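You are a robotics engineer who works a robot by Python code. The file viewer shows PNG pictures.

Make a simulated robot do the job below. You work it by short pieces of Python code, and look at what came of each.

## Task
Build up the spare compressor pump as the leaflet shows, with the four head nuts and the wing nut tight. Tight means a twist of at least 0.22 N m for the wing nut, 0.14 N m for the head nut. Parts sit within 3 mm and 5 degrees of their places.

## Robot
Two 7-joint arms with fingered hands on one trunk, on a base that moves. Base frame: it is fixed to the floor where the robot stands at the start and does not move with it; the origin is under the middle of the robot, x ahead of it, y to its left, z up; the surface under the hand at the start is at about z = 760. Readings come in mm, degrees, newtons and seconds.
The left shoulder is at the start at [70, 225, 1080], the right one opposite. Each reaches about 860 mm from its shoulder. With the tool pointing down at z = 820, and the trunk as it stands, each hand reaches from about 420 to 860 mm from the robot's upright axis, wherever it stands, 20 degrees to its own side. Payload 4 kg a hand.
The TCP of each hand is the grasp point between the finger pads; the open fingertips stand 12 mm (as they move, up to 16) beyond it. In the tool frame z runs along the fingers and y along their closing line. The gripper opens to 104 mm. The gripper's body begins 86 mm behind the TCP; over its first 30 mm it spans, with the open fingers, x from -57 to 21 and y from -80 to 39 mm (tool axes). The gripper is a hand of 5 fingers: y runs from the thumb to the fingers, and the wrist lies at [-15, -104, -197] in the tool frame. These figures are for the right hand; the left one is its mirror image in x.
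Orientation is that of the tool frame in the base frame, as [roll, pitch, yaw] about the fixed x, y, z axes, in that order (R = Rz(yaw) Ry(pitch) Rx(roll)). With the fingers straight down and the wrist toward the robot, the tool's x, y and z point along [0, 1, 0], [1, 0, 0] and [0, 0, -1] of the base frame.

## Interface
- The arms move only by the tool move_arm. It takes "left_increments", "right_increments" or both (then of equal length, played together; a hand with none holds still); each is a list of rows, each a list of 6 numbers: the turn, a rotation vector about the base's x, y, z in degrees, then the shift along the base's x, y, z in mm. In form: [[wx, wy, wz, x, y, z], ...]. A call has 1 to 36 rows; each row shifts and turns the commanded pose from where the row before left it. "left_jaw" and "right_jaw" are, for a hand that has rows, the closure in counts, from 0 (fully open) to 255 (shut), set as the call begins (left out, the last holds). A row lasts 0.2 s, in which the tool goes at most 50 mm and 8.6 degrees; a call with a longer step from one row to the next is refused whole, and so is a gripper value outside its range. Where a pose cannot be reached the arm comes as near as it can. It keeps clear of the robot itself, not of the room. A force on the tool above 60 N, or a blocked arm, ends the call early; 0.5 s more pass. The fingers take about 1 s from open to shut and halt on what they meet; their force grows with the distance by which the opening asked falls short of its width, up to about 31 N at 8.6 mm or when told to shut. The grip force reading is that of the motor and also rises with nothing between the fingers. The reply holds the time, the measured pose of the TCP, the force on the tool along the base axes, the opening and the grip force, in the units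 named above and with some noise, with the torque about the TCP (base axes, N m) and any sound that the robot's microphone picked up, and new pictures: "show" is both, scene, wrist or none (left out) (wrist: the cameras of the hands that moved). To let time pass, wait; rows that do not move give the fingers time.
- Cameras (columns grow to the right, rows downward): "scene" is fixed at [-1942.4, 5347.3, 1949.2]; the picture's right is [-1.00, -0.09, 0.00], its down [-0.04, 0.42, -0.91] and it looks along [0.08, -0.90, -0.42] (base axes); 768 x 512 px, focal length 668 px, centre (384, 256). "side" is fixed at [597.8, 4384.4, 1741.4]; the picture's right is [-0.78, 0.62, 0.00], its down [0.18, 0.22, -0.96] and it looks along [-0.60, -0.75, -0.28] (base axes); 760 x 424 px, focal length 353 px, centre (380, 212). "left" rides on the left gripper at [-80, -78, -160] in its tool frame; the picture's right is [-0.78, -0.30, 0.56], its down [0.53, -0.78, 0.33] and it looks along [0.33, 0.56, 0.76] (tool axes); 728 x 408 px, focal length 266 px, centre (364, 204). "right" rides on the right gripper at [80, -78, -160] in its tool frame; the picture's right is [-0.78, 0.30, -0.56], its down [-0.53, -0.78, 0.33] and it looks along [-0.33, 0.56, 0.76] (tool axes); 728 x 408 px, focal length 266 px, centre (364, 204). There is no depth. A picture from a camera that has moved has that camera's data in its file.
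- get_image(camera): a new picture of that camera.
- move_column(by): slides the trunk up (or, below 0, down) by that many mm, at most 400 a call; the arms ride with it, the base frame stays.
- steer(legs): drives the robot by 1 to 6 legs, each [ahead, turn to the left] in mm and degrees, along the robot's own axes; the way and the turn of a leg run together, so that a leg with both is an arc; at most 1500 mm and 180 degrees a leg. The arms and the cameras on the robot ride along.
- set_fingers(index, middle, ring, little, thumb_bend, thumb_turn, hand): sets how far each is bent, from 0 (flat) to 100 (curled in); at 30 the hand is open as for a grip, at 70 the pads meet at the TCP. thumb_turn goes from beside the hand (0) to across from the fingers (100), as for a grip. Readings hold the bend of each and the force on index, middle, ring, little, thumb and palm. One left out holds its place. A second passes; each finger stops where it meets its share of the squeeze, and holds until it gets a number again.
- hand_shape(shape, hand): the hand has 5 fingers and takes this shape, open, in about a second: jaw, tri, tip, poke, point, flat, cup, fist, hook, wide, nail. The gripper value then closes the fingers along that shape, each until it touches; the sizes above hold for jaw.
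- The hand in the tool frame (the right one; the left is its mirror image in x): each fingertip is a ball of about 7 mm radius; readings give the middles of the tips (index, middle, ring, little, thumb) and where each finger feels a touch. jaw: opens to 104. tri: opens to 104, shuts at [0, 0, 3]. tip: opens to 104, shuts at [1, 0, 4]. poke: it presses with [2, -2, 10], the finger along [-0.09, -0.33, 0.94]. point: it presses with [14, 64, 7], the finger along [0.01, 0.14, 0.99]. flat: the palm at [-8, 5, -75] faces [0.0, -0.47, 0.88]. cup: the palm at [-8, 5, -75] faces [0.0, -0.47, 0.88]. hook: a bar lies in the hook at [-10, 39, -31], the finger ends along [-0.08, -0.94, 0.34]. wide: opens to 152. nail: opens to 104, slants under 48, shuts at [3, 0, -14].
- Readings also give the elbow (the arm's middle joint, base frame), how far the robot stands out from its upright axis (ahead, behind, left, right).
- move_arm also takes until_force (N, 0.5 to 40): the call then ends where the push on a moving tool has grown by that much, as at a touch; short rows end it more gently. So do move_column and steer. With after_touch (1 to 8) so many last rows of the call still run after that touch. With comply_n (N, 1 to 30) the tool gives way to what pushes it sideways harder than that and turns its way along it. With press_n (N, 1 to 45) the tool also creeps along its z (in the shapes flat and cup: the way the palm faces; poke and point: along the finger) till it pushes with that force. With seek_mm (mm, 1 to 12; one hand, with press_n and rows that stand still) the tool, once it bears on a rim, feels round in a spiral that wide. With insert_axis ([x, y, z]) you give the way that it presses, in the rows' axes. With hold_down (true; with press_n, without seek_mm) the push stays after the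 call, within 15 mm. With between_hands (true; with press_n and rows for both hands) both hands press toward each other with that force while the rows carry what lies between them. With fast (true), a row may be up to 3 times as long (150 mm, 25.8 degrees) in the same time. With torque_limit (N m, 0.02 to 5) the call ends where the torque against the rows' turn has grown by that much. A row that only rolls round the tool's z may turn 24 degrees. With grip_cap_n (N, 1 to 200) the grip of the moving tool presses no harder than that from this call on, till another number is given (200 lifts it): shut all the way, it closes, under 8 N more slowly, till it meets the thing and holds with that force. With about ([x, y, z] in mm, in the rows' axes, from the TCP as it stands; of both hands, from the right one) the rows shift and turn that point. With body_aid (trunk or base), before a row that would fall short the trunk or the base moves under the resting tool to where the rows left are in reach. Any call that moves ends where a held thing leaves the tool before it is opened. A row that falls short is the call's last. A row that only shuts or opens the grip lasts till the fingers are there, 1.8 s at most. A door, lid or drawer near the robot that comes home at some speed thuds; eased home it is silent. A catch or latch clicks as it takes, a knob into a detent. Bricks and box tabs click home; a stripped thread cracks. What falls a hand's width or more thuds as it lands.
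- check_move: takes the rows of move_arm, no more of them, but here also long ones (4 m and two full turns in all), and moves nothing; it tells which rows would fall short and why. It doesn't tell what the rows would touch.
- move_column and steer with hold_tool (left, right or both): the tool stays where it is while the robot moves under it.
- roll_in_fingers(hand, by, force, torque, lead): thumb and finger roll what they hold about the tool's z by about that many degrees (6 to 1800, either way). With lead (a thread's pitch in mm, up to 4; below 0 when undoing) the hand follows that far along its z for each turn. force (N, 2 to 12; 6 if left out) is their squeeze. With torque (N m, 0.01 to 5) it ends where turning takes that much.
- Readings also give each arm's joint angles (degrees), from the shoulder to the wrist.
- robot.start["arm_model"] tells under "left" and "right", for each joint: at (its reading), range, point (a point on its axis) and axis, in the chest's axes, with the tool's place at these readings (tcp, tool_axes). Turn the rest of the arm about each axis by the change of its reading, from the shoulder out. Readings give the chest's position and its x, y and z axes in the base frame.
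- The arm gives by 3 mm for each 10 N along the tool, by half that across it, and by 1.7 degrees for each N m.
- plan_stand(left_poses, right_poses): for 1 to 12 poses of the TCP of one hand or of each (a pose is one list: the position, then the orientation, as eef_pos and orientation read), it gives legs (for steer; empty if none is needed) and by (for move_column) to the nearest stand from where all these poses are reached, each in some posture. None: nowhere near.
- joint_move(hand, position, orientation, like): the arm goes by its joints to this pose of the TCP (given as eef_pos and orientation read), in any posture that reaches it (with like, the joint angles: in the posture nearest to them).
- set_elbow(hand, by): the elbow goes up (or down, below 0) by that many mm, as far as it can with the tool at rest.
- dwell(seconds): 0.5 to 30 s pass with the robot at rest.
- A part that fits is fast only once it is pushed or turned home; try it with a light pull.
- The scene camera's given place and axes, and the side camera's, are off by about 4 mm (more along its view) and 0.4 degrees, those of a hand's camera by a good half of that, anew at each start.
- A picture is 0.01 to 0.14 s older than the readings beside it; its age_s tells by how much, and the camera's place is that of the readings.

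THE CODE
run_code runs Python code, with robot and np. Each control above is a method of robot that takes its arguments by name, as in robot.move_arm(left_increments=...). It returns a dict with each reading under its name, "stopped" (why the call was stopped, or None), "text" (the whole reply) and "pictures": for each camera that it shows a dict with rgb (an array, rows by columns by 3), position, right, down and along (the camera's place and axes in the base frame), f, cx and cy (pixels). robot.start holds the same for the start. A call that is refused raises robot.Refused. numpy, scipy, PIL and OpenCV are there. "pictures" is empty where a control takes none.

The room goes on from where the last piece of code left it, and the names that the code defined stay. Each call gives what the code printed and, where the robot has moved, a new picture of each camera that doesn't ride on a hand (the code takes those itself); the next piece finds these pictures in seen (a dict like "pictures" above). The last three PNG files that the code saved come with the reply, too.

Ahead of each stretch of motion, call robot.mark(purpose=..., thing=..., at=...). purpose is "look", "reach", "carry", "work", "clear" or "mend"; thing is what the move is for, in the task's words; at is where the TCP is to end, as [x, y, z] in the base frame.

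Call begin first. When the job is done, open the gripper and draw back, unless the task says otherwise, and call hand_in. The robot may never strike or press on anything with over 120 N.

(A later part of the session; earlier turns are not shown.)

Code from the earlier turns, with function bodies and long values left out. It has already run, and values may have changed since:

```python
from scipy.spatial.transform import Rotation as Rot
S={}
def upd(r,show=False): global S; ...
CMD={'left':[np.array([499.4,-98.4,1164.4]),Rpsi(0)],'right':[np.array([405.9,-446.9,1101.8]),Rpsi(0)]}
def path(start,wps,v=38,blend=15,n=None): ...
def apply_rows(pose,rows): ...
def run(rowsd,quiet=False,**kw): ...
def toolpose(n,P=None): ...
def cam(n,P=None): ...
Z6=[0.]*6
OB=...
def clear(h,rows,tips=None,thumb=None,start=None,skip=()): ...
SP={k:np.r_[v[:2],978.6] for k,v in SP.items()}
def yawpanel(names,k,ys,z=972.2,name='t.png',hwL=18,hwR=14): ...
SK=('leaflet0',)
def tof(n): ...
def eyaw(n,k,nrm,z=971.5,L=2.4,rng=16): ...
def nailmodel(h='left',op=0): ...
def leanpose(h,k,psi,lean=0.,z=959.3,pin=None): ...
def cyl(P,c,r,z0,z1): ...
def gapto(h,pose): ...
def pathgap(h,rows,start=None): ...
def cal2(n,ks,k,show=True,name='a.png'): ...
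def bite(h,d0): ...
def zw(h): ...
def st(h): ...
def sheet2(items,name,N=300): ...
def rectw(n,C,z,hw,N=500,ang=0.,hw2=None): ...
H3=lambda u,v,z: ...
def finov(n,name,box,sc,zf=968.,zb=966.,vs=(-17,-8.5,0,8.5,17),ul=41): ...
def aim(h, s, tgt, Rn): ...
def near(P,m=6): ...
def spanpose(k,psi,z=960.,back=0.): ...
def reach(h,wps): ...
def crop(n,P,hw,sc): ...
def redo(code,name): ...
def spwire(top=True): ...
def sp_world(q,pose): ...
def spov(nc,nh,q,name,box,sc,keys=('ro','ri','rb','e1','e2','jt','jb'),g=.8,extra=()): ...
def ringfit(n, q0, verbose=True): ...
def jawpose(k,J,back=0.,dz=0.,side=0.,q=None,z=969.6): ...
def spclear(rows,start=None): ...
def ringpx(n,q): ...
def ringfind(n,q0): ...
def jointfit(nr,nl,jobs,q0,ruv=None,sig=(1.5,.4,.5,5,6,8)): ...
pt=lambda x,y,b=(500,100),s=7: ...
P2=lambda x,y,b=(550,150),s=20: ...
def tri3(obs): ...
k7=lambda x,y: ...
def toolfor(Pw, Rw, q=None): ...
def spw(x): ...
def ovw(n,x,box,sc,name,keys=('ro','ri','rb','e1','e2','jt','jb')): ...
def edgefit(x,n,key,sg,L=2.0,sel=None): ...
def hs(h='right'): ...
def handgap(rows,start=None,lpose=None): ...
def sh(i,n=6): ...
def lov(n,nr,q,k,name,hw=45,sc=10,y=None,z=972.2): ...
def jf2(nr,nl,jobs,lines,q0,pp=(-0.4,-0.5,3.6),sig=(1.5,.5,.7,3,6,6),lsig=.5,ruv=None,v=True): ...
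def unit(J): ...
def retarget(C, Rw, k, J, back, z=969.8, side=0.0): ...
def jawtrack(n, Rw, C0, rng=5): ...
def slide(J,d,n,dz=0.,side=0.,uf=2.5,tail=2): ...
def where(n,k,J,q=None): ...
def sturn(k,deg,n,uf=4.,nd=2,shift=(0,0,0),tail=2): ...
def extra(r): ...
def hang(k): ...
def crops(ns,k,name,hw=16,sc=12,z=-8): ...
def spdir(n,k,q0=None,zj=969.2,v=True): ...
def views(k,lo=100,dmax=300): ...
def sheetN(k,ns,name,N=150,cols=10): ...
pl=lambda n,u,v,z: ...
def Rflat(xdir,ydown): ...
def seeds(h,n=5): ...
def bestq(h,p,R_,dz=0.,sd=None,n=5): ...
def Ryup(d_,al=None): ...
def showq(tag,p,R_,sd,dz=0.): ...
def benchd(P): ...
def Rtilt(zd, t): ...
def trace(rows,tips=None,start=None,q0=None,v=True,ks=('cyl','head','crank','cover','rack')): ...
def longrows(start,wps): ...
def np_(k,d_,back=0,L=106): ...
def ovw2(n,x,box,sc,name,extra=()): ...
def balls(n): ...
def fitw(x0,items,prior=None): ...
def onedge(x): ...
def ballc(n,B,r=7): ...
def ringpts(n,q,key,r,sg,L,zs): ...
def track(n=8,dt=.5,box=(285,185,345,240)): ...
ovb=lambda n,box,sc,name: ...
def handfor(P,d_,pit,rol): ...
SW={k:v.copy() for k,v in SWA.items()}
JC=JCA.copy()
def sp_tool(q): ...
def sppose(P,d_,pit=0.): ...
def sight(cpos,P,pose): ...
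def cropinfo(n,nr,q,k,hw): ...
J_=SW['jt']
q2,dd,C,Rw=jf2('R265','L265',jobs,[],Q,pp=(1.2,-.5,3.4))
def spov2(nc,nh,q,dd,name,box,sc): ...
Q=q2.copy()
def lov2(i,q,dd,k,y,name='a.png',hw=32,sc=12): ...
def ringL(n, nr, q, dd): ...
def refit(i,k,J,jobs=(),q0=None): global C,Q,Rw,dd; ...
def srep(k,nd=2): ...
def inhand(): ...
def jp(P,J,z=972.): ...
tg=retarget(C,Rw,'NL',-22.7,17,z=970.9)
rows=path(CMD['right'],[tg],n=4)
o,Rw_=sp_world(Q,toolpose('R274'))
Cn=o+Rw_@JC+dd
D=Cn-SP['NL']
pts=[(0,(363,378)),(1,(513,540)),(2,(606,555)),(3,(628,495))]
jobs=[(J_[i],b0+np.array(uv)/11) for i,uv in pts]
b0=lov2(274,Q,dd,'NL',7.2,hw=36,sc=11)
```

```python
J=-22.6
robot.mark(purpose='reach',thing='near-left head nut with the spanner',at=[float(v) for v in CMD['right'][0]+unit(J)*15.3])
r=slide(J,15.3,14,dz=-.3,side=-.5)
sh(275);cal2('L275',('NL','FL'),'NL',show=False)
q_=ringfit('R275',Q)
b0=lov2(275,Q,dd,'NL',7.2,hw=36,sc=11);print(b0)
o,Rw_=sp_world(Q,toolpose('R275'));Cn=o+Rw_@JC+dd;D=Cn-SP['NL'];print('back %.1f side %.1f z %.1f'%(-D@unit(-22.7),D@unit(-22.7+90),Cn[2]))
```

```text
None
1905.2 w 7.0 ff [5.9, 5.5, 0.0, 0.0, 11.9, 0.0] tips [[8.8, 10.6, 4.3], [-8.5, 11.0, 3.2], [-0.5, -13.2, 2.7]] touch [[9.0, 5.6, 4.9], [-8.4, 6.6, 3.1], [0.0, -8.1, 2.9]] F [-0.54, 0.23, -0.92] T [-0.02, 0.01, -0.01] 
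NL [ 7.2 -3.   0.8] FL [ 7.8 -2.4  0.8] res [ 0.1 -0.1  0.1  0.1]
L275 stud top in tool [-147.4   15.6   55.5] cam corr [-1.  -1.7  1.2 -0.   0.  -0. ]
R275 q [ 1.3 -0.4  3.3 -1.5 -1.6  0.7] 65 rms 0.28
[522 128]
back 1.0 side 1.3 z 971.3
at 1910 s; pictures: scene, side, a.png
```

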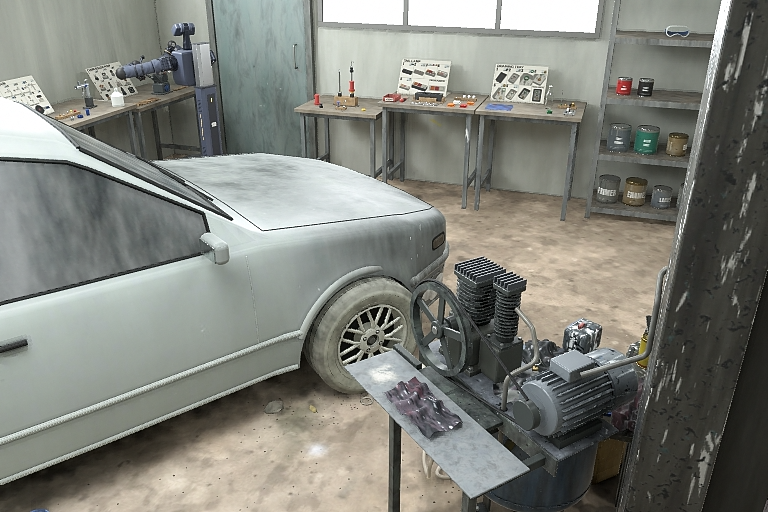

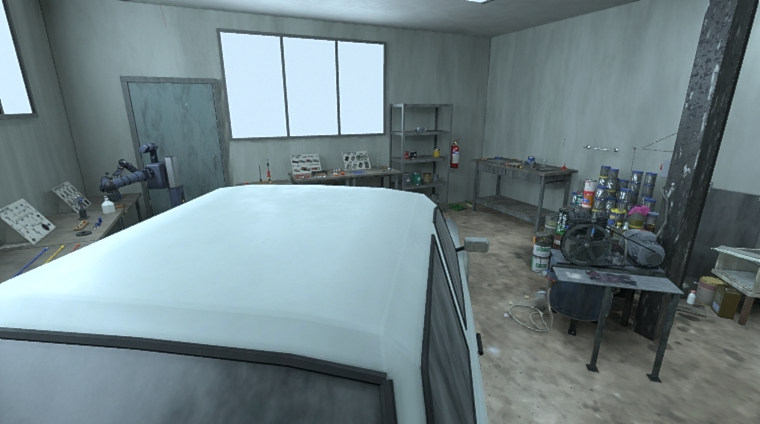

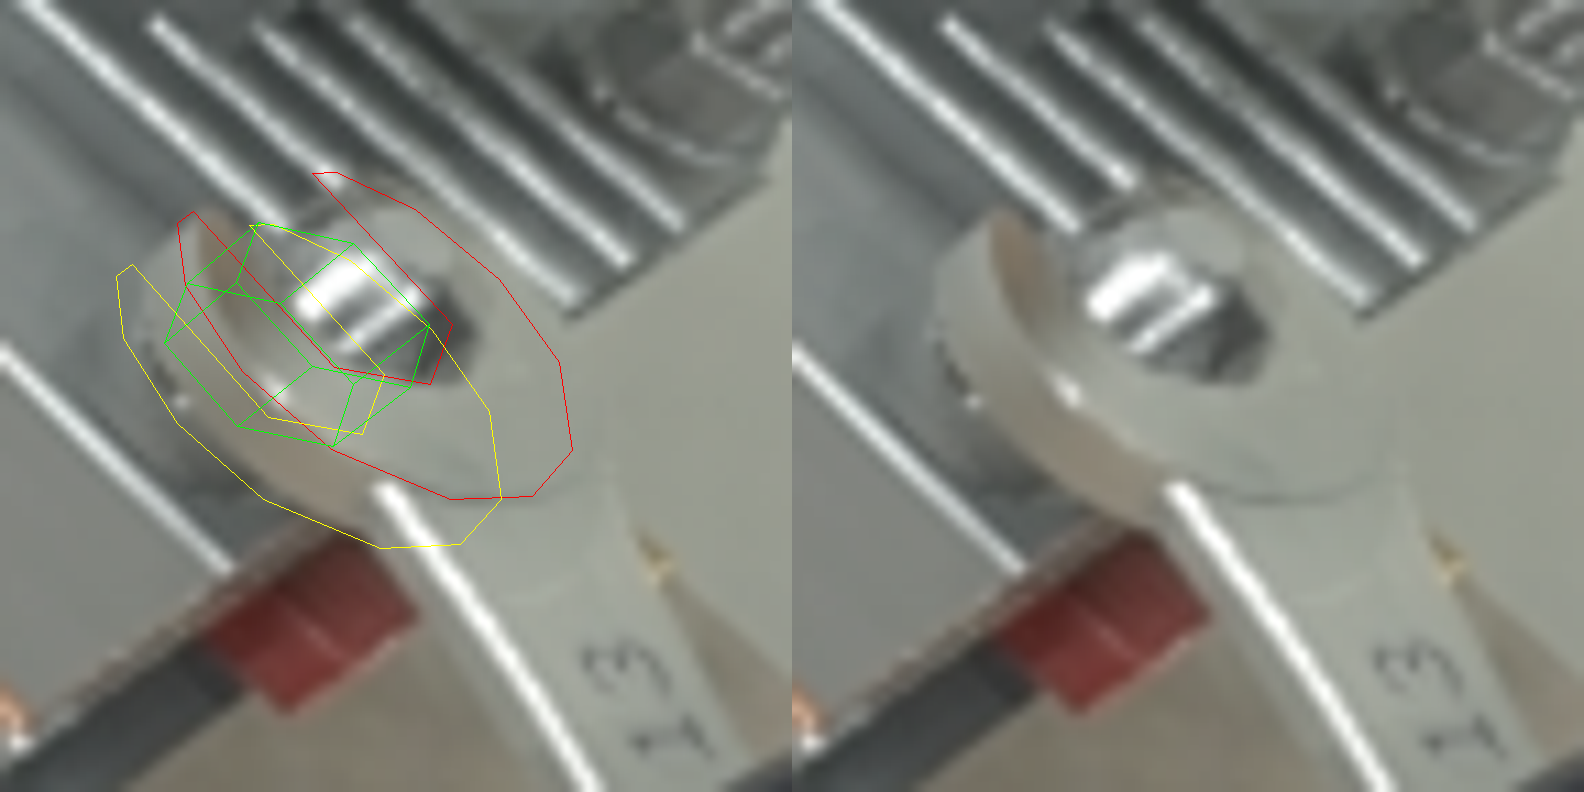

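```python
pts=[(0,(210,208)),(2,(455,384)),(3,(476,326))]
jobs=[(J_[i],b0+np.array(uv)/11) for i,uv in pts]
Qk,ddk=Q.copy(),dd.copy()
refit(275,'NL',-22.7,jobs)
b0=lov2(275,Q,dd,'NL',7.2,hw=36,sc=11);print(b0)
spdir('R275','NL',zj=971)
print(S['right_eef_pos'],CMD['right'][0])
```

```text
q [ 1.5 -0.5  3.2  0.7  0.5 -0.4 -0.5  0.1  0.1] sd [0.2 0.4 0.4 1.3 0.6 0.4 0.4 0.7 0.7] res [-0.1 -0.1  0.7  0.2 -0.7  0.  -0.2 -0.5] jaw [ 519.3 -369.5  971.9] rpy [  0.4  -0.6 -38.9]
back 1.6 side 0.5 z 971.9 J -22.9
[522 128]
R275 J -23.1 pitch -0.2 back 1.3 pinch in tool [ 1.5 -0.9  3.5] res [0.  0.  0.  0.5]
[463.9, -324.3, 974.5] [ 463.5 -321.7  976.1]
at 1910 s; pictures: a.png
```

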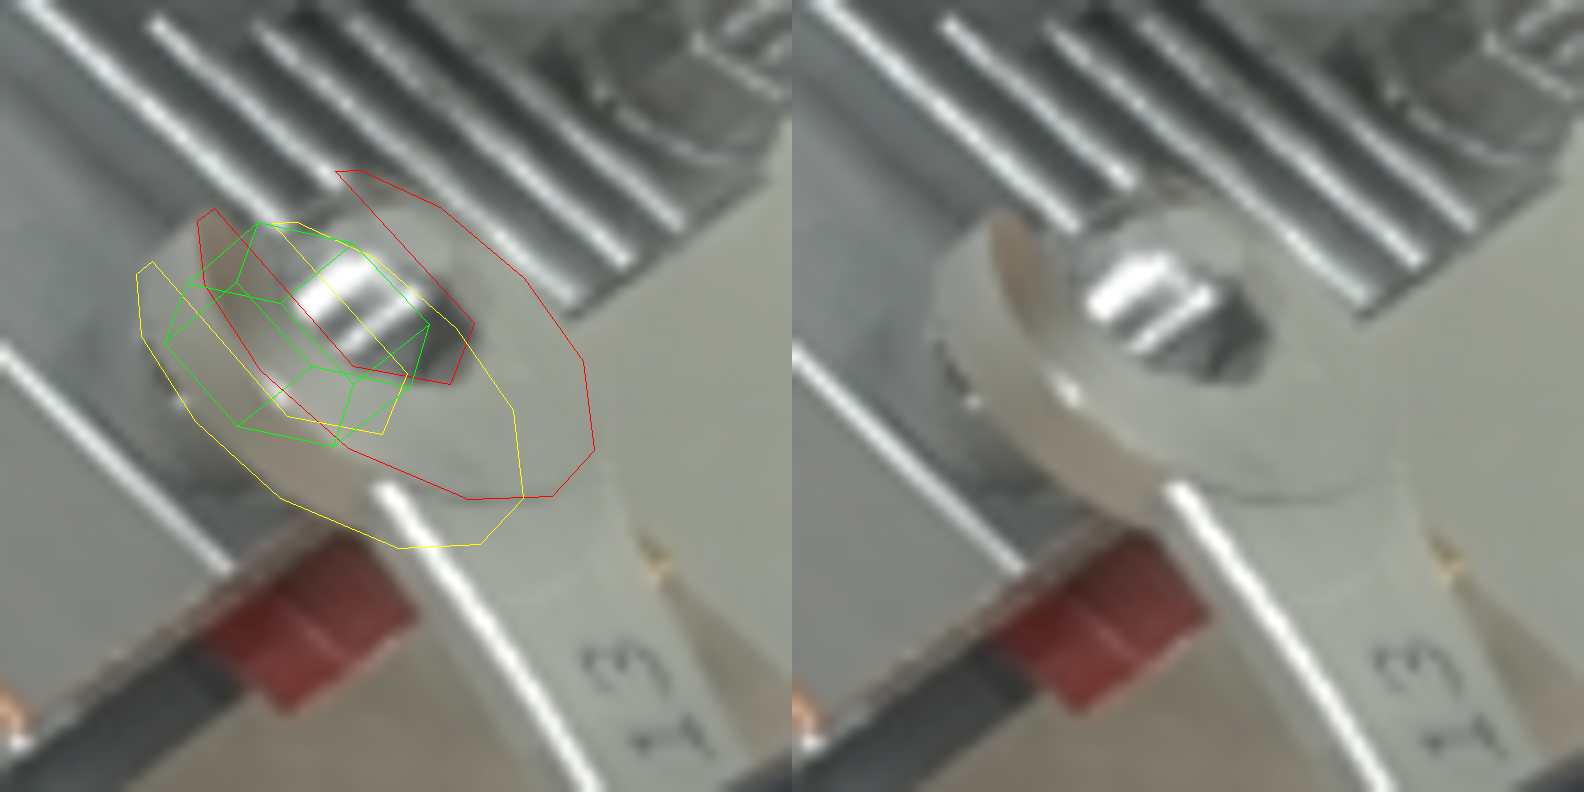

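```python
robot.mark(purpose='work',thing='near-left head nut',at=[float(v) for v in CMD['right'][0]])
T=sturn('NL',3.5,4,uf=None,nd=1,shift=unit(J)*0.6+np.array([0,0,-1.1]));print(round(T,3))
for i in range(4):
    if T>0.2: break
    T=sturn('NL',2.5,3,uf=None,nd=1);print(round(T,3))
sh(276);cal2('L276',('NL','FL'),'NL',show=False)
Jn=spdir('R276','NL',zj=971)
b0=lov2(276,Q,dd,'NL',7.2,hw=36,sc=11);print(b0)
```

```text
t 1912 psi 47.2 dir -41.1 lev 71.9 z 973.7 Ftool [ 0.4 -2.6  0.1] wrist 0.198 | ff [ 5.6  4.5 12.9] fing 0.192 (M -0.005) tipz 3.9 3.2 2.7 
0.194
t 1914 psi 44.7 dir -42.4 lev 74.0 z 973.1 Ftool [ 0.  -4.   0.2] wrist 0.302 | ff [ 5.2  3.9 13.3] fing 0.296 (M -0.008) tipz 3.9 2.9 3.3 
0.298
NL [10.  -2.2  1. ] FL [ 9.5 -1.2  1.2] res [ 0.3 -0.  -0.2 -0.1]
L276 stud top in tool [-147.1   15.6   55.1] cam corr [-0.4 -1.2  1.1 -0.1  0.   0. ]
R276 J -27.2 pitch -1.3 back 1.2 pinch in tool [ 1.3 -1.1  3.5] res [0.  0.  0.  0.4]
[522 129]
at 1919 s; pictures: scene, side, a.png
```

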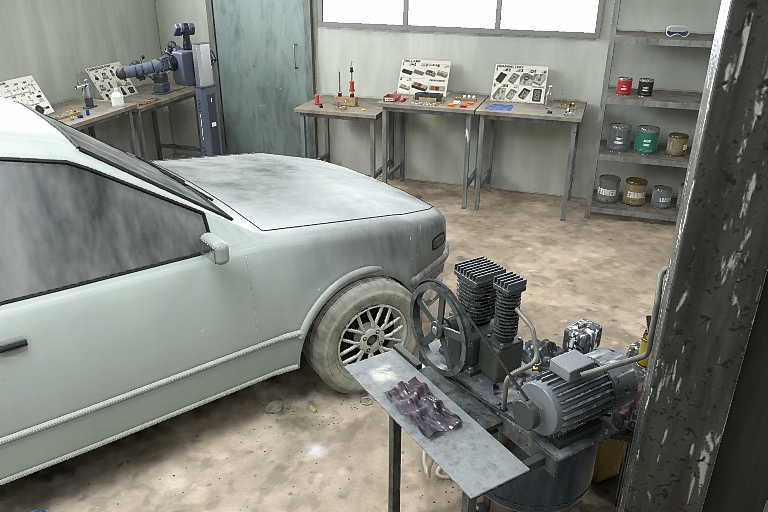

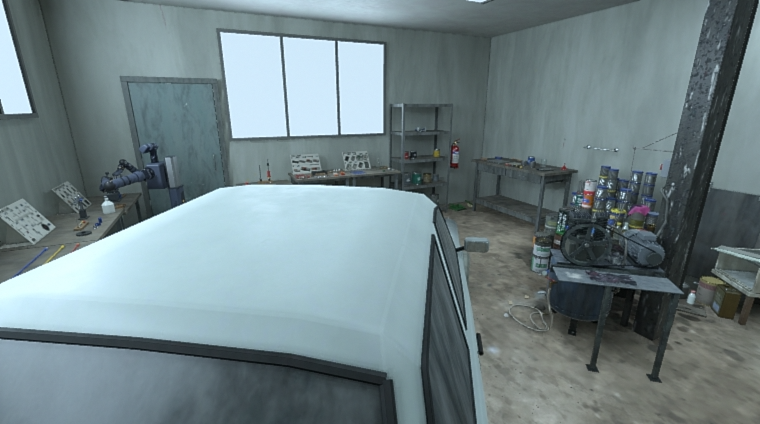

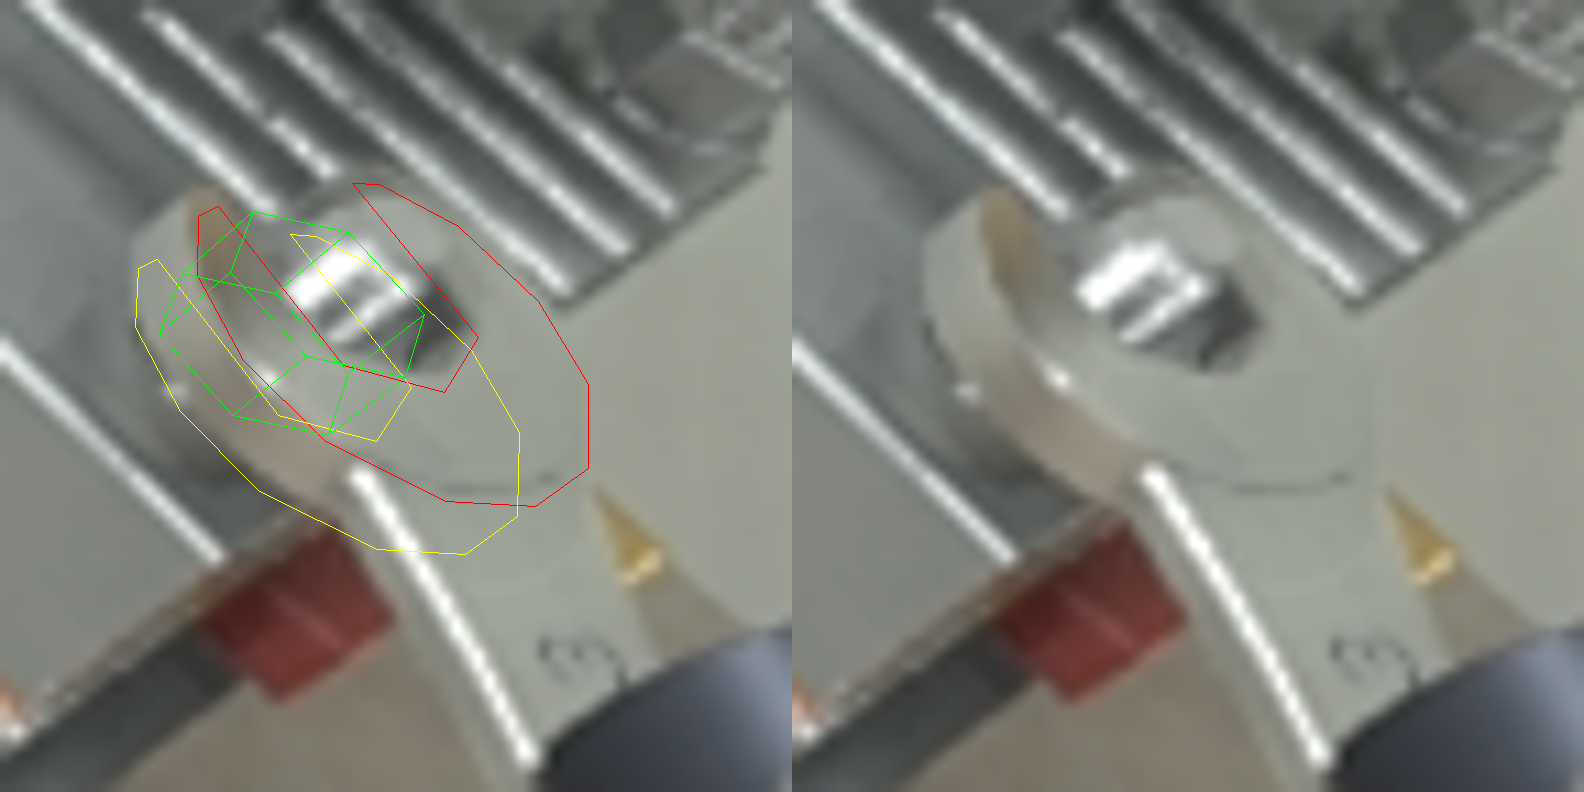

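```python
robot.mark(purpose='clear',thing='near-left head nut',at=[float(v) for v in CMD['right'][0]-unit(-24)*20])
T=sturn('NL',-5.2,4,uf=None,nd=1);print(round(T,3))
```

```text
t 1922 psi 49.8 dir -39.3 lev 72.0 z 973.1 Ftool [-0.  -0.8  0.8] wrist 0.036 | ff [ 7.   4.4 11.9] fing 0.013 (M -0.019) tipz 3.9 4.5 3.5 
0.021
at 1922 s; pictures: scene, side
```

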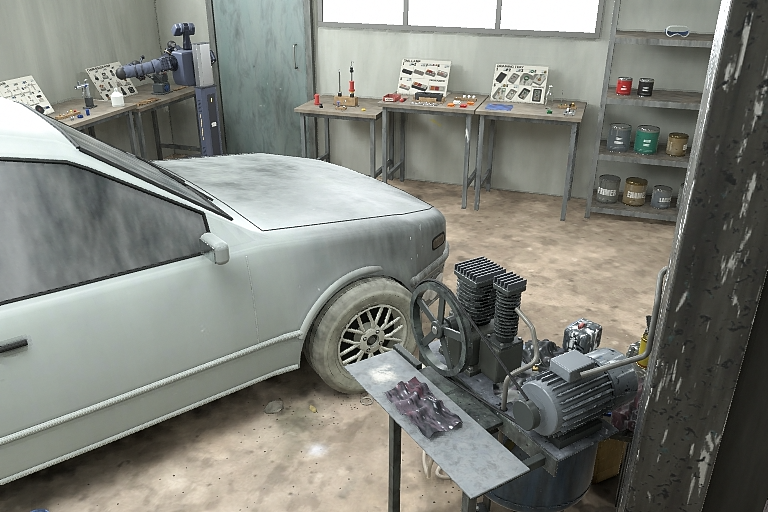

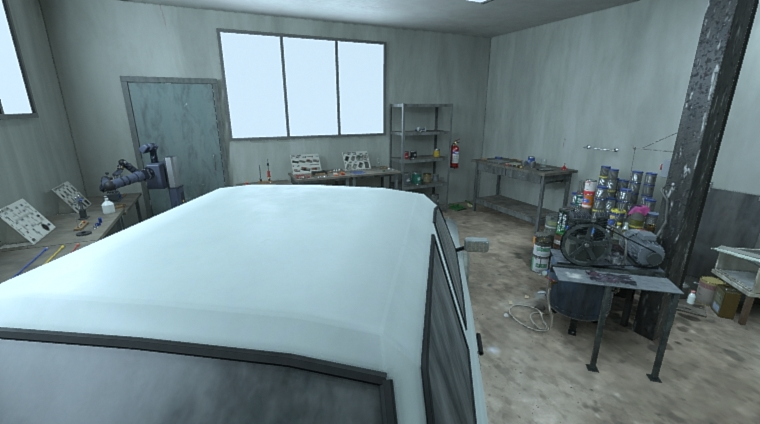

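```python
J=-23.5
r=slide(J+2,-3.5,4,uf=2.)
q_=inhand()
if not r['stopped'] and abs(q_[0]-Q[0])<1.5:
    r=slide(J,-6,5,uf=2.)
    q_=inhand()
    if not r['stopped'] and abs(q_[0]-Q[0])<1.5:
        r=slide(J,-11,6,uf=2.)
        q_=inhand()
sh(277);cal2('L277',('NL','FL'),'NL',show=False)
b0=lov2(277,Q,dd,'NL',6,hw=36,sc=11);print(b0)
```

```text
None
1925.0 w 6.3 ff [6.9, 4.3, 0.1, 0.0, 11.7, 0.0] tips [[9.5, 9.7, 3.9], [-9.0, 10.8, 3.4], [-0.6, -12.9, 3.5]] touch [[8.7, 6.2, 4.1], [-9.3, 6.1, 3.1], [-0.2, -7.7, 4.1]] F [0.08, -0.44, -1.07] T [0.02, 0.0, -0.02] 
Rtmp q [ 1.3 -0.5  3.3  1.6 -0.4 -0. ] 65 rms 0.27
None
1929.3 w 6.3 ff [7.0, 4.3, 0.1, 0.0, 11.5, 0.1] tips [[9.5, 9.7, 3.9], [-9.0, 10.8, 3.4], [-0.6, -12.9, 3.5]] touch [[9.2, 5.6, 3.9], [-8.6, 6.2, 4.0], [0.0, -8.2, 3.8]] F [-0.19, 0.25, -0.52] T [0.02, 0.02, -0.02] 
Rtmp q [ 1.2 -0.5  3.3  1.7 -0.4  0.2] 65 rms 0.26
None
1933.7 w 6.4 ff [5.9, 5.5, 0.1, 0.1, 11.4, 0.1] tips [[9.6, 11.6, 4.0], [-8.2, 10.7, 3.5], [-0.6, -12.9, 3.5]] touch [[8.9, 5.7, 5.0], [-9.1, 6.1, 3.6], [0.2, -7.0, 3.5]] F [-0.21, -0.1, -0.78] T [-0.01, -0.02, -0.02] 
Rtmp q [ 1.3 -0.5  3.3  1.9  0.8 -0.7] 65 rms 0.25
NL [11.2 -2.   0.8] FL [ 8.9 -1.   1. ] res [ 0.3 -0.  -0.2 -0.1]
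L277 stud top in tool [-147.5   15.4   55.6] cam corr [-0.4 -1.2  0.9 -0.   0.   0. ]
[522 129]
at 1940 s; pictures: scene, side, a.png
```

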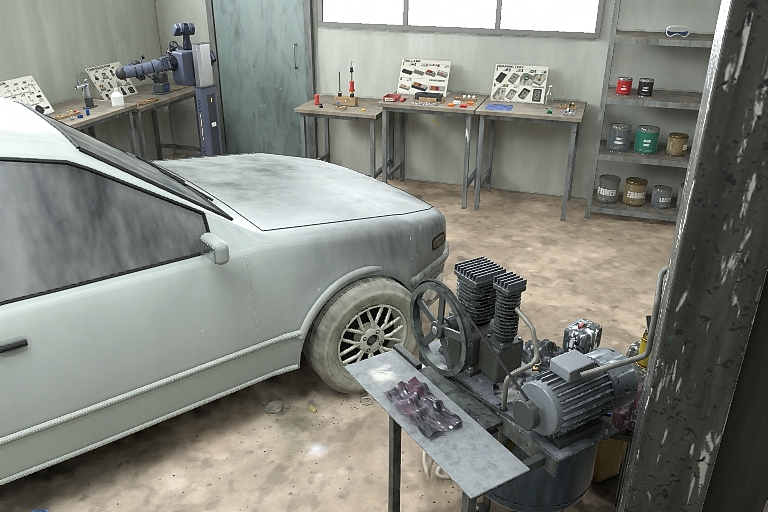

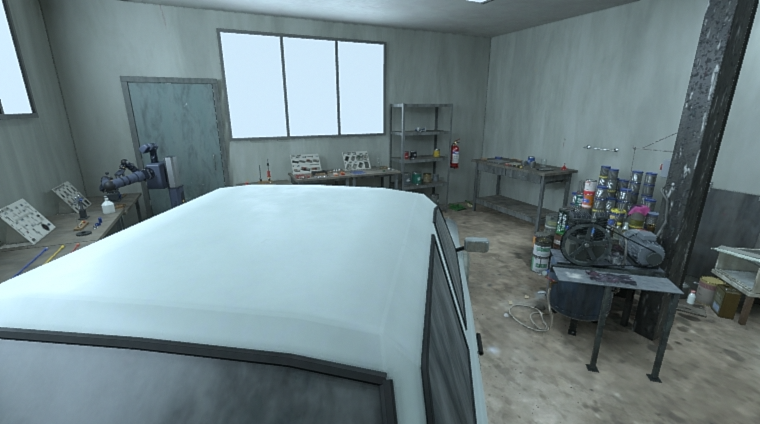

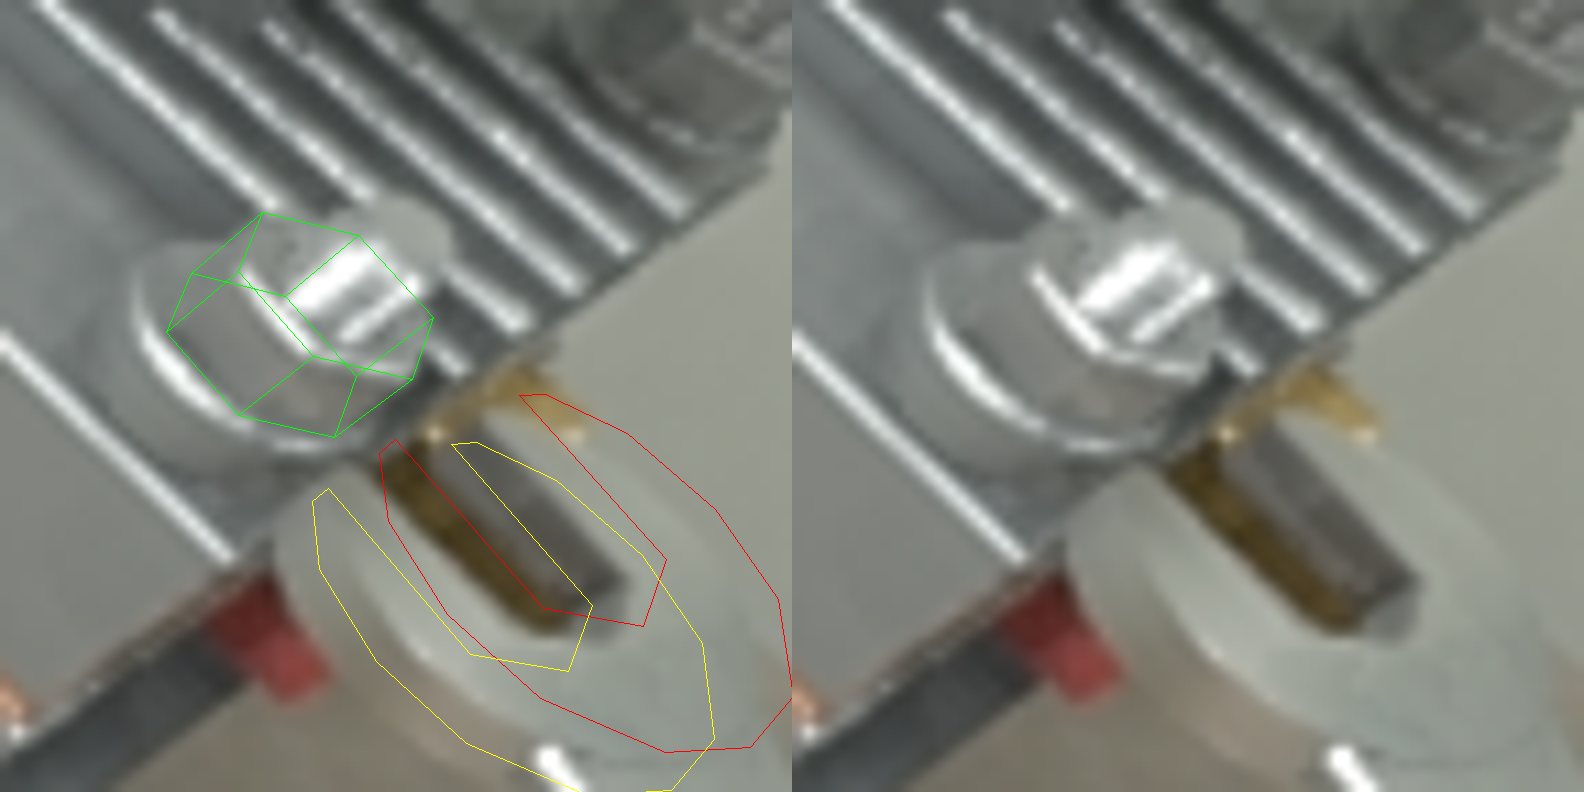

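```python
pts=[(0,(356,460)),(1,(518,630)),(2,(608,642)),(3,(628,582)),(4,(483,420))]
jobs=[(J_[i],b0+np.array(uv)/11) for i,uv in pts]
refit(277,'NL',-23.5,jobs)
b0=lov2(277,Q,dd,'NL',5,hw=36,sc=11);print(b0)
for n in ('L273','L277'):
    for k,a in (('NL',67.2),('FL',55.4)):
        try: print(n,k,np.round(eyaw(n,k,a),2))
        except Exception as e: print(n,k,e)
```

```text
q [ 1.5 -0.6  3.3 -0.1  1.9 -1.2 -0.7  0.3 -0.1] sd [0.2 0.4 0.4 1.2 0.5 0.3 0.4 0.6 0.6] res [-0.1 -0.2  0.9  0.4 -1.1 -0.4  0.4  0.5  0.2 -0.7 -0.7 -0.3] jaw [ 501.5 -361.1  967.9] rpy [  0.7   0.8 -38.9]
back 21.3 side 1.0 z 967.9 J -22.9
[522 129]
L273 NL [67.2  5.4  0.1]
L273 FL [55.4  5.6  0.1]
L277 NL [65.6  5.3  0. ]
L277 FL [54.3  5.5  0.1]
at 1940 s; pictures: a.png
```

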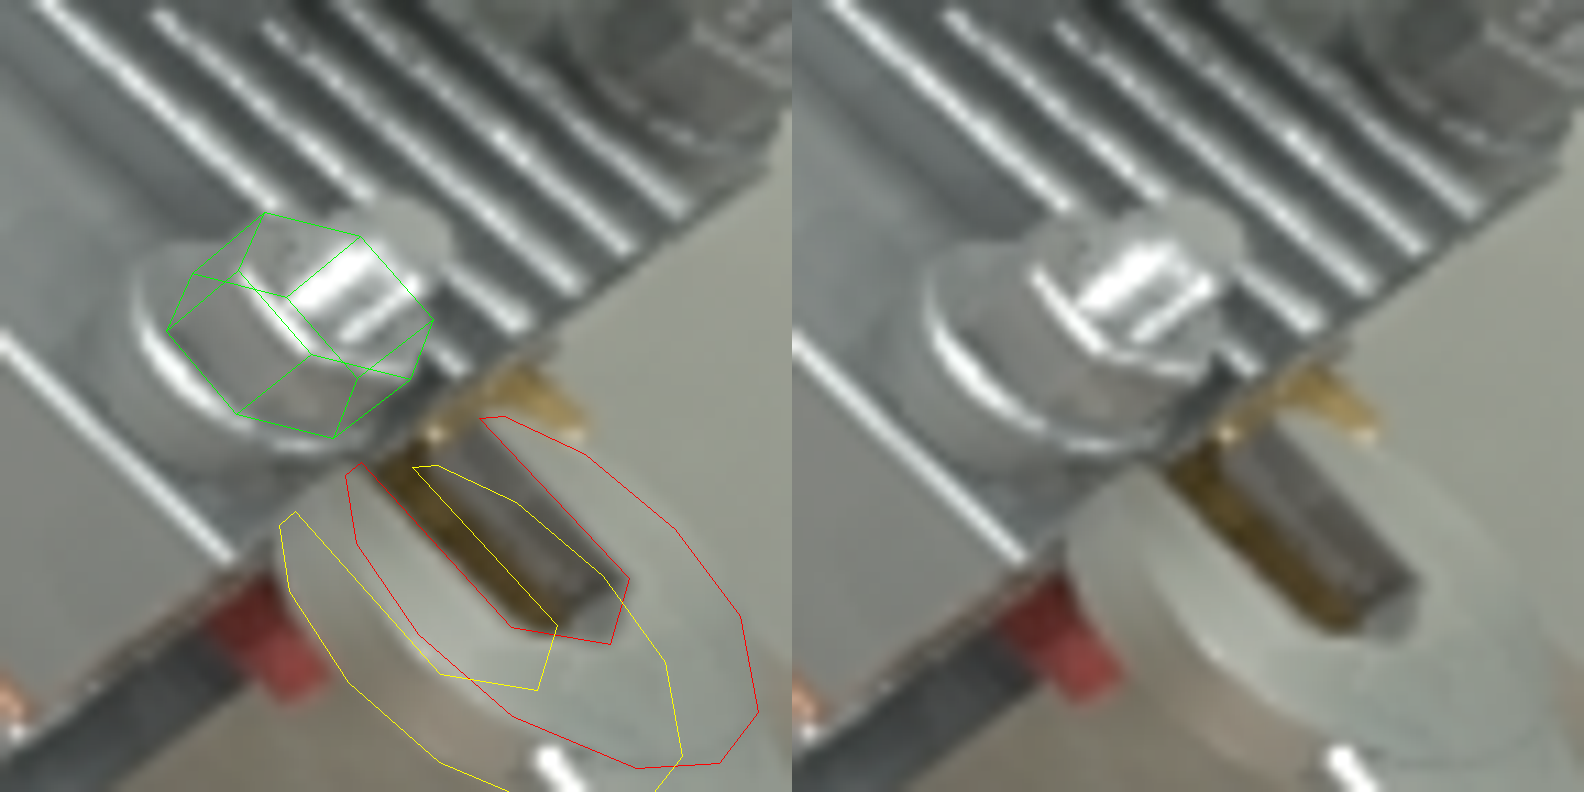

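```python
print(views('NR',lo=255))
yawpanel(['L277','L273'],'NR',[29,35,41],name='a.png')
print(SK, list(OB.keys()))
```

```text
['R273', 'R274', 'R276', 'R277']
('leaflet0',) ['studs', 'crank', 'table', 'cyl', 'head', 'filter', 'rack', 'leaflet', 'cstud', 'disc', 'cover', 'leaflet0']
at 1940 s; pictures: a.png
```

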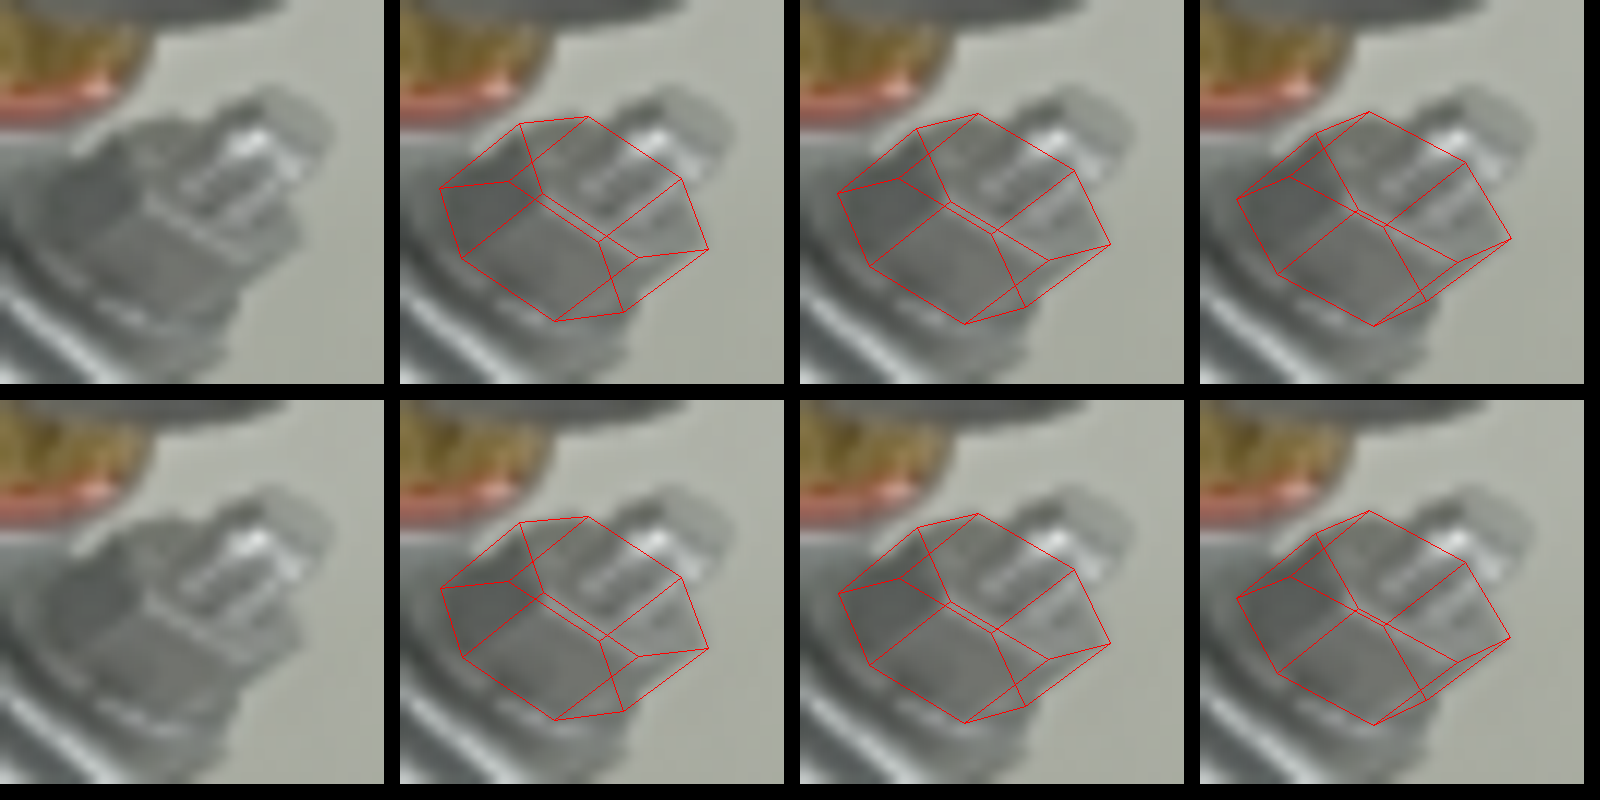

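```python
for n in ('L273','L274','L277'):
    print(n,np.round(eyaw(n,'NR',95),2))
J=4.5
tgt=retarget(C,Rw,'NR',J,19,z=970.9)
mid=retarget(C,Rw,'NR',-9,19,z=975)
p0=CMD['right'][0]
back=[p0-unit(-23.5)*14+[0,0,3],CMD['right'][1]]
print(np.round(tgt[0],1),np.round(Rot.from_matrix(tgt[1]).as_euler('xyz',degrees=True),1))
midp=(p0+tgt[0])/2-unit(-10)*32+[0,0,5]
rows=path(CMD['right'],[back,[midp,mid[1]],[tgt[0]-unit(J)*14+[0,0,2],tgt[1]],tgt],v=16,blend=14)
print(len(rows));clear('right',rows,skip=SK);spclear(rows);handgap(rows)
on=retarget(C,Rw,'NR',J,1,z=970.9);on2=retarget(C,Rw,'NR',J-20,1,z=970.9)
print(reach('right',[back,[midp,mid[1]],tgt,on,on2]))
r2=path(tgt,[on,on2],v=10,blend=1);clear('right',r2,start=tgt,skip=SK);spclear(r2,start=tgt)
cl=cam('L277')['position']
for P in (SP['NR']-[0,0,7],SP['NR']-[0,0,7]-unit(J)*19): print(sight(cl,P,tgt),sight(cl,P,on))
print(S['right_joint angles'] if 'right_joint angles' in S else [k for k in S if 'joint' in k])
print([ (j['range']) for j in robot.start['arm_model']['right']['joints']] if 'joints' in robot.start['arm_model']['right'] else robot.start['arm_model']['right'].keys())
```

```text
L273 [98.7  5.2  0.1]
L274 [97.7  5.1  0.1]
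L277 [97.1  5.1  0.1]
[ 414.5 -419.   977. ] [-180.     1.8  167.2]
13
right {'cyl': (67, 0, [-8, 11, 4]), 'head': (65, 12, [-8, 11, 4]), 'filter': (57, 12, [-38, 22, -80]), 'cover': (54, 12, [-38, 22, -80])}
spanner {'studs': (7, 12), 'cyl': (38, 0), 'head': (3, 0), 'filter': (27, 12), 'disc': (25, 12), 'cover': (31, 12)}
hands (109, 0, [-0.0, -59.0, 2.0], [10.0, 45.0, -36.0])
every row is in reach
right {'studs': (47, 14, [-8, 36, -26]), 'cyl': (51, 13, [-8, 11, 4]), 'head': (41, 14, [-8, 11, 4]), 'filter': (36, 13, [-38, 22, -80]), 'cstud': (45, 13, [-38, 22, -80]), 'disc': (53, 14, [-8, 28, -16]), 'cover': (32, 14, [-38, 22, -80])}
spanner {'studs': (0, 1), 'cyl': (41, 14), 'head': (5, 14), 'filter': (11, 14), 'cstud': (30, 8), 'disc': (6, 9), 'cover': (21, 14)}
(71, array([-38.,  22., -80.,  20.])) (58, array([-8., 11.,  4.,  8.]))
(58, array([-8., 11.,  4.,  8.])) (41, array([-8., 11.,  4.,  8.]))
[59.9, 28.0, -36.0, 115.7, 82.8, -96.8, -8.1]
dict_keys(['at', 'range', 'point', 'axis', 'slides', 'tcp', 'tool_axes'])
at 1943 s; pictures: scene, side
```

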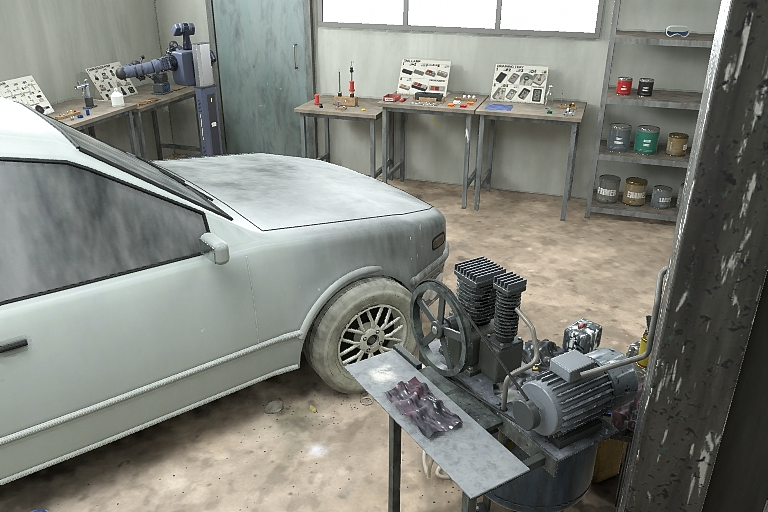

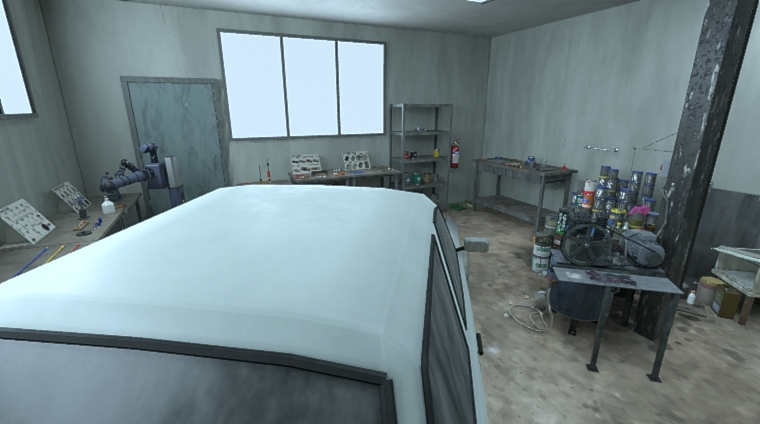

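```python
J=6.5
tgt=retarget(C,Rw,'NR',J,19,z=970.9)
mid=retarget(C,Rw,'NR',-9,19,z=975)
p0=CMD['right'][0]
back=[p0-unit(-23.5)*9+[0,0,3],CMD['right'][1]]
midp=(p0+tgt[0])/2-unit(-10)*16+[0,0,5]
rows=path(CMD['right'],[back,[midp,mid[1]],[tgt[0]-unit(J)*10+[0,0,2],tgt[1]],tgt],v=13,blend=10)
print(len(rows));clear('right',rows,skip=SK);spclear(rows[:-3]);handgap(rows)
pose=CMD['right']
for r_ in rows:
    pose=apply_rows(pose,[np.array(r_)]);o,Rw_=sp_world(Q,pose);P=SW['jb']@Rw_.T+o
    print(np.round(pose[0]),'jaw',np.round(o+Rw_@JC),'dNL %.0f dNR %.0f'%(np.linalg.norm(P[:,:2]-SP['NL'][:2],axis=1).min(),np.linalg.norm(P[:,:2]-SP['NR'][:2],axis=1).min()),'umax %.0f'%((P@unit(-13.6)).max()-SP['NL']@unit(-13.6)))
```

```text
15
right {'cyl': (67, 0, [-8, 11, 4]), 'head': (65, 0, [-8, 11, 4]), 'filter': (58, 14, [-38, 22, -80]), 'cover': (54, 14, [-38, 22, -80])}
spanner {'studs': (10, 0), 'cyl': (38, 0), 'head': (3, 0), 'filter': (29, 4), 'disc': (28, 5), 'cover': (31, 5)}
hands (109, 0, [-0.0, -59.0, 2.0], [10.0, 45.0, -36.0])
[ 442. -313.  976.] jaw [ 498. -358.  972.] dNL 16 dNR 64 umax -14
[ 435. -318.  978.] jaw [ 492. -361.  974.] dNL 21 dNR 61 umax -19
[ 430. -327.  979.] jaw [ 489. -367.  975.] dNL 21 dNR 56 umax -21
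[ 426. -336.  979.] jaw [ 487. -374.  976.] dNL 22 dNR 50 umax -22
[ 423. -345.  980.] jaw [ 485. -381.  976.] dNL 25 dNR 44 umax -23
[ 419. -354.  980.] jaw [ 482. -387.  977.] dNL 29 dNR 39 umax -23
[ 415. -363.  981.] jaw [ 480. -394.  977.] dNL 34 dNR 35 umax -23
[ 413. -372.  981.] jaw [ 479. -400.  977.] dNL 38 dNR 30 umax -23
[ 411. -381.  980.] jaw [ 478. -406.  977.] dNL 42 dNR 26 umax -22
[ 410. -389.  980.] jaw [ 478. -412.  977.] dNL 46 dNR 23 umax -21
[ 408. -398.  980.] jaw [ 477. -418.  976.] dNL 51 dNR 20 umax -20
[ 407. -406.  980.] jaw [ 476. -424.  976.] dNL 56 dNR 19 umax -19
[ 406. -415.  979.] jaw [ 476. -429.  976.] dNL 61 dNR 18 umax -17
[ 410. -421.  978.] jaw [ 480. -433.  975.] dNL 61 dNR 15 umax -12
[ 414. -422.  977.] jaw [ 485. -434.  974.] dNL 60 dNR 11 umax -8
at 1943 s; pictures: none, as the robot has not moved
```

```python
robot.mark(purpose='reach',thing='near-right head nut with the spanner',at=[float(v) for v in tgt[0]])
r=run({'right':rows+[Z6]*2})
hs()
sh(278);cal2('L278',('NL','FL','NR'),'NR',show=False)
q_=ringfit('R278',Q)
b0=lov2(278,Q,dd,'NR',36.5,hw=36,sc=11);print(b0)
o,Rw_=sp_world(Q,toolpose('R278'));Cn=o+Rw_@JC+dd;D=Cn-SP['NR'];print('back %.1f side %.1f z %.1f'%(-D@unit(J),D@unit(J+90),Cn[2]))
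```

```text
right t 1946.6 pos [415.3, -425.5, 974.6] cmd [ 414.  -422.2  977. ] rpy [179.8, 2.0, 169.6] F [-0.6, -0.8, -0.6] T [0.0, -0.02, 0.0] 
  w 6.8 gf 11.6 [7.0, 5.6, 0.0, 0.0, 12.9, 0.1] q [67.2, 42.2, -42.5, 98.2, 108.5, -101.1, -52.6] el [144.1, -577.5, 1008.9] chest z 1094.0
1946.6 w 6.8 ff [7.0, 5.6, 0.0, 0.0, 12.9, 0.1] tips [[8.9, 10.3, 4.6], [-7.6, 10.9, 3.6], [-0.6, -12.9, 3.5]] touch [[9.3, 6.4, 3.4], [-8.6, 4.8, 4.0], [0.4, -8.2, 3.2]] F [0.32, -0.14, -0.93] T [0.0, -0.02, 0.0] 
NL [11.1 -2.8  0.8] FL [ 8.4 -1.4  1.2] NR [ 6.2 -2.6  1.4] res [ 0.3  0.2 -0.4  0.   0.1 -0.3]
L278 stud top in tool [-193.4   36.5   98.4] cam corr [-0.7 -1.1  1.3 -0.1  0.1  0. ]
R278 q [ 1.5 -0.5  3.4  2.7  1.9 -1.3] 65 rms 0.25
[560 103]
back 20.0 side -0.5 z 971.3
at 1951 s; pictures: scene, side, a.png
```

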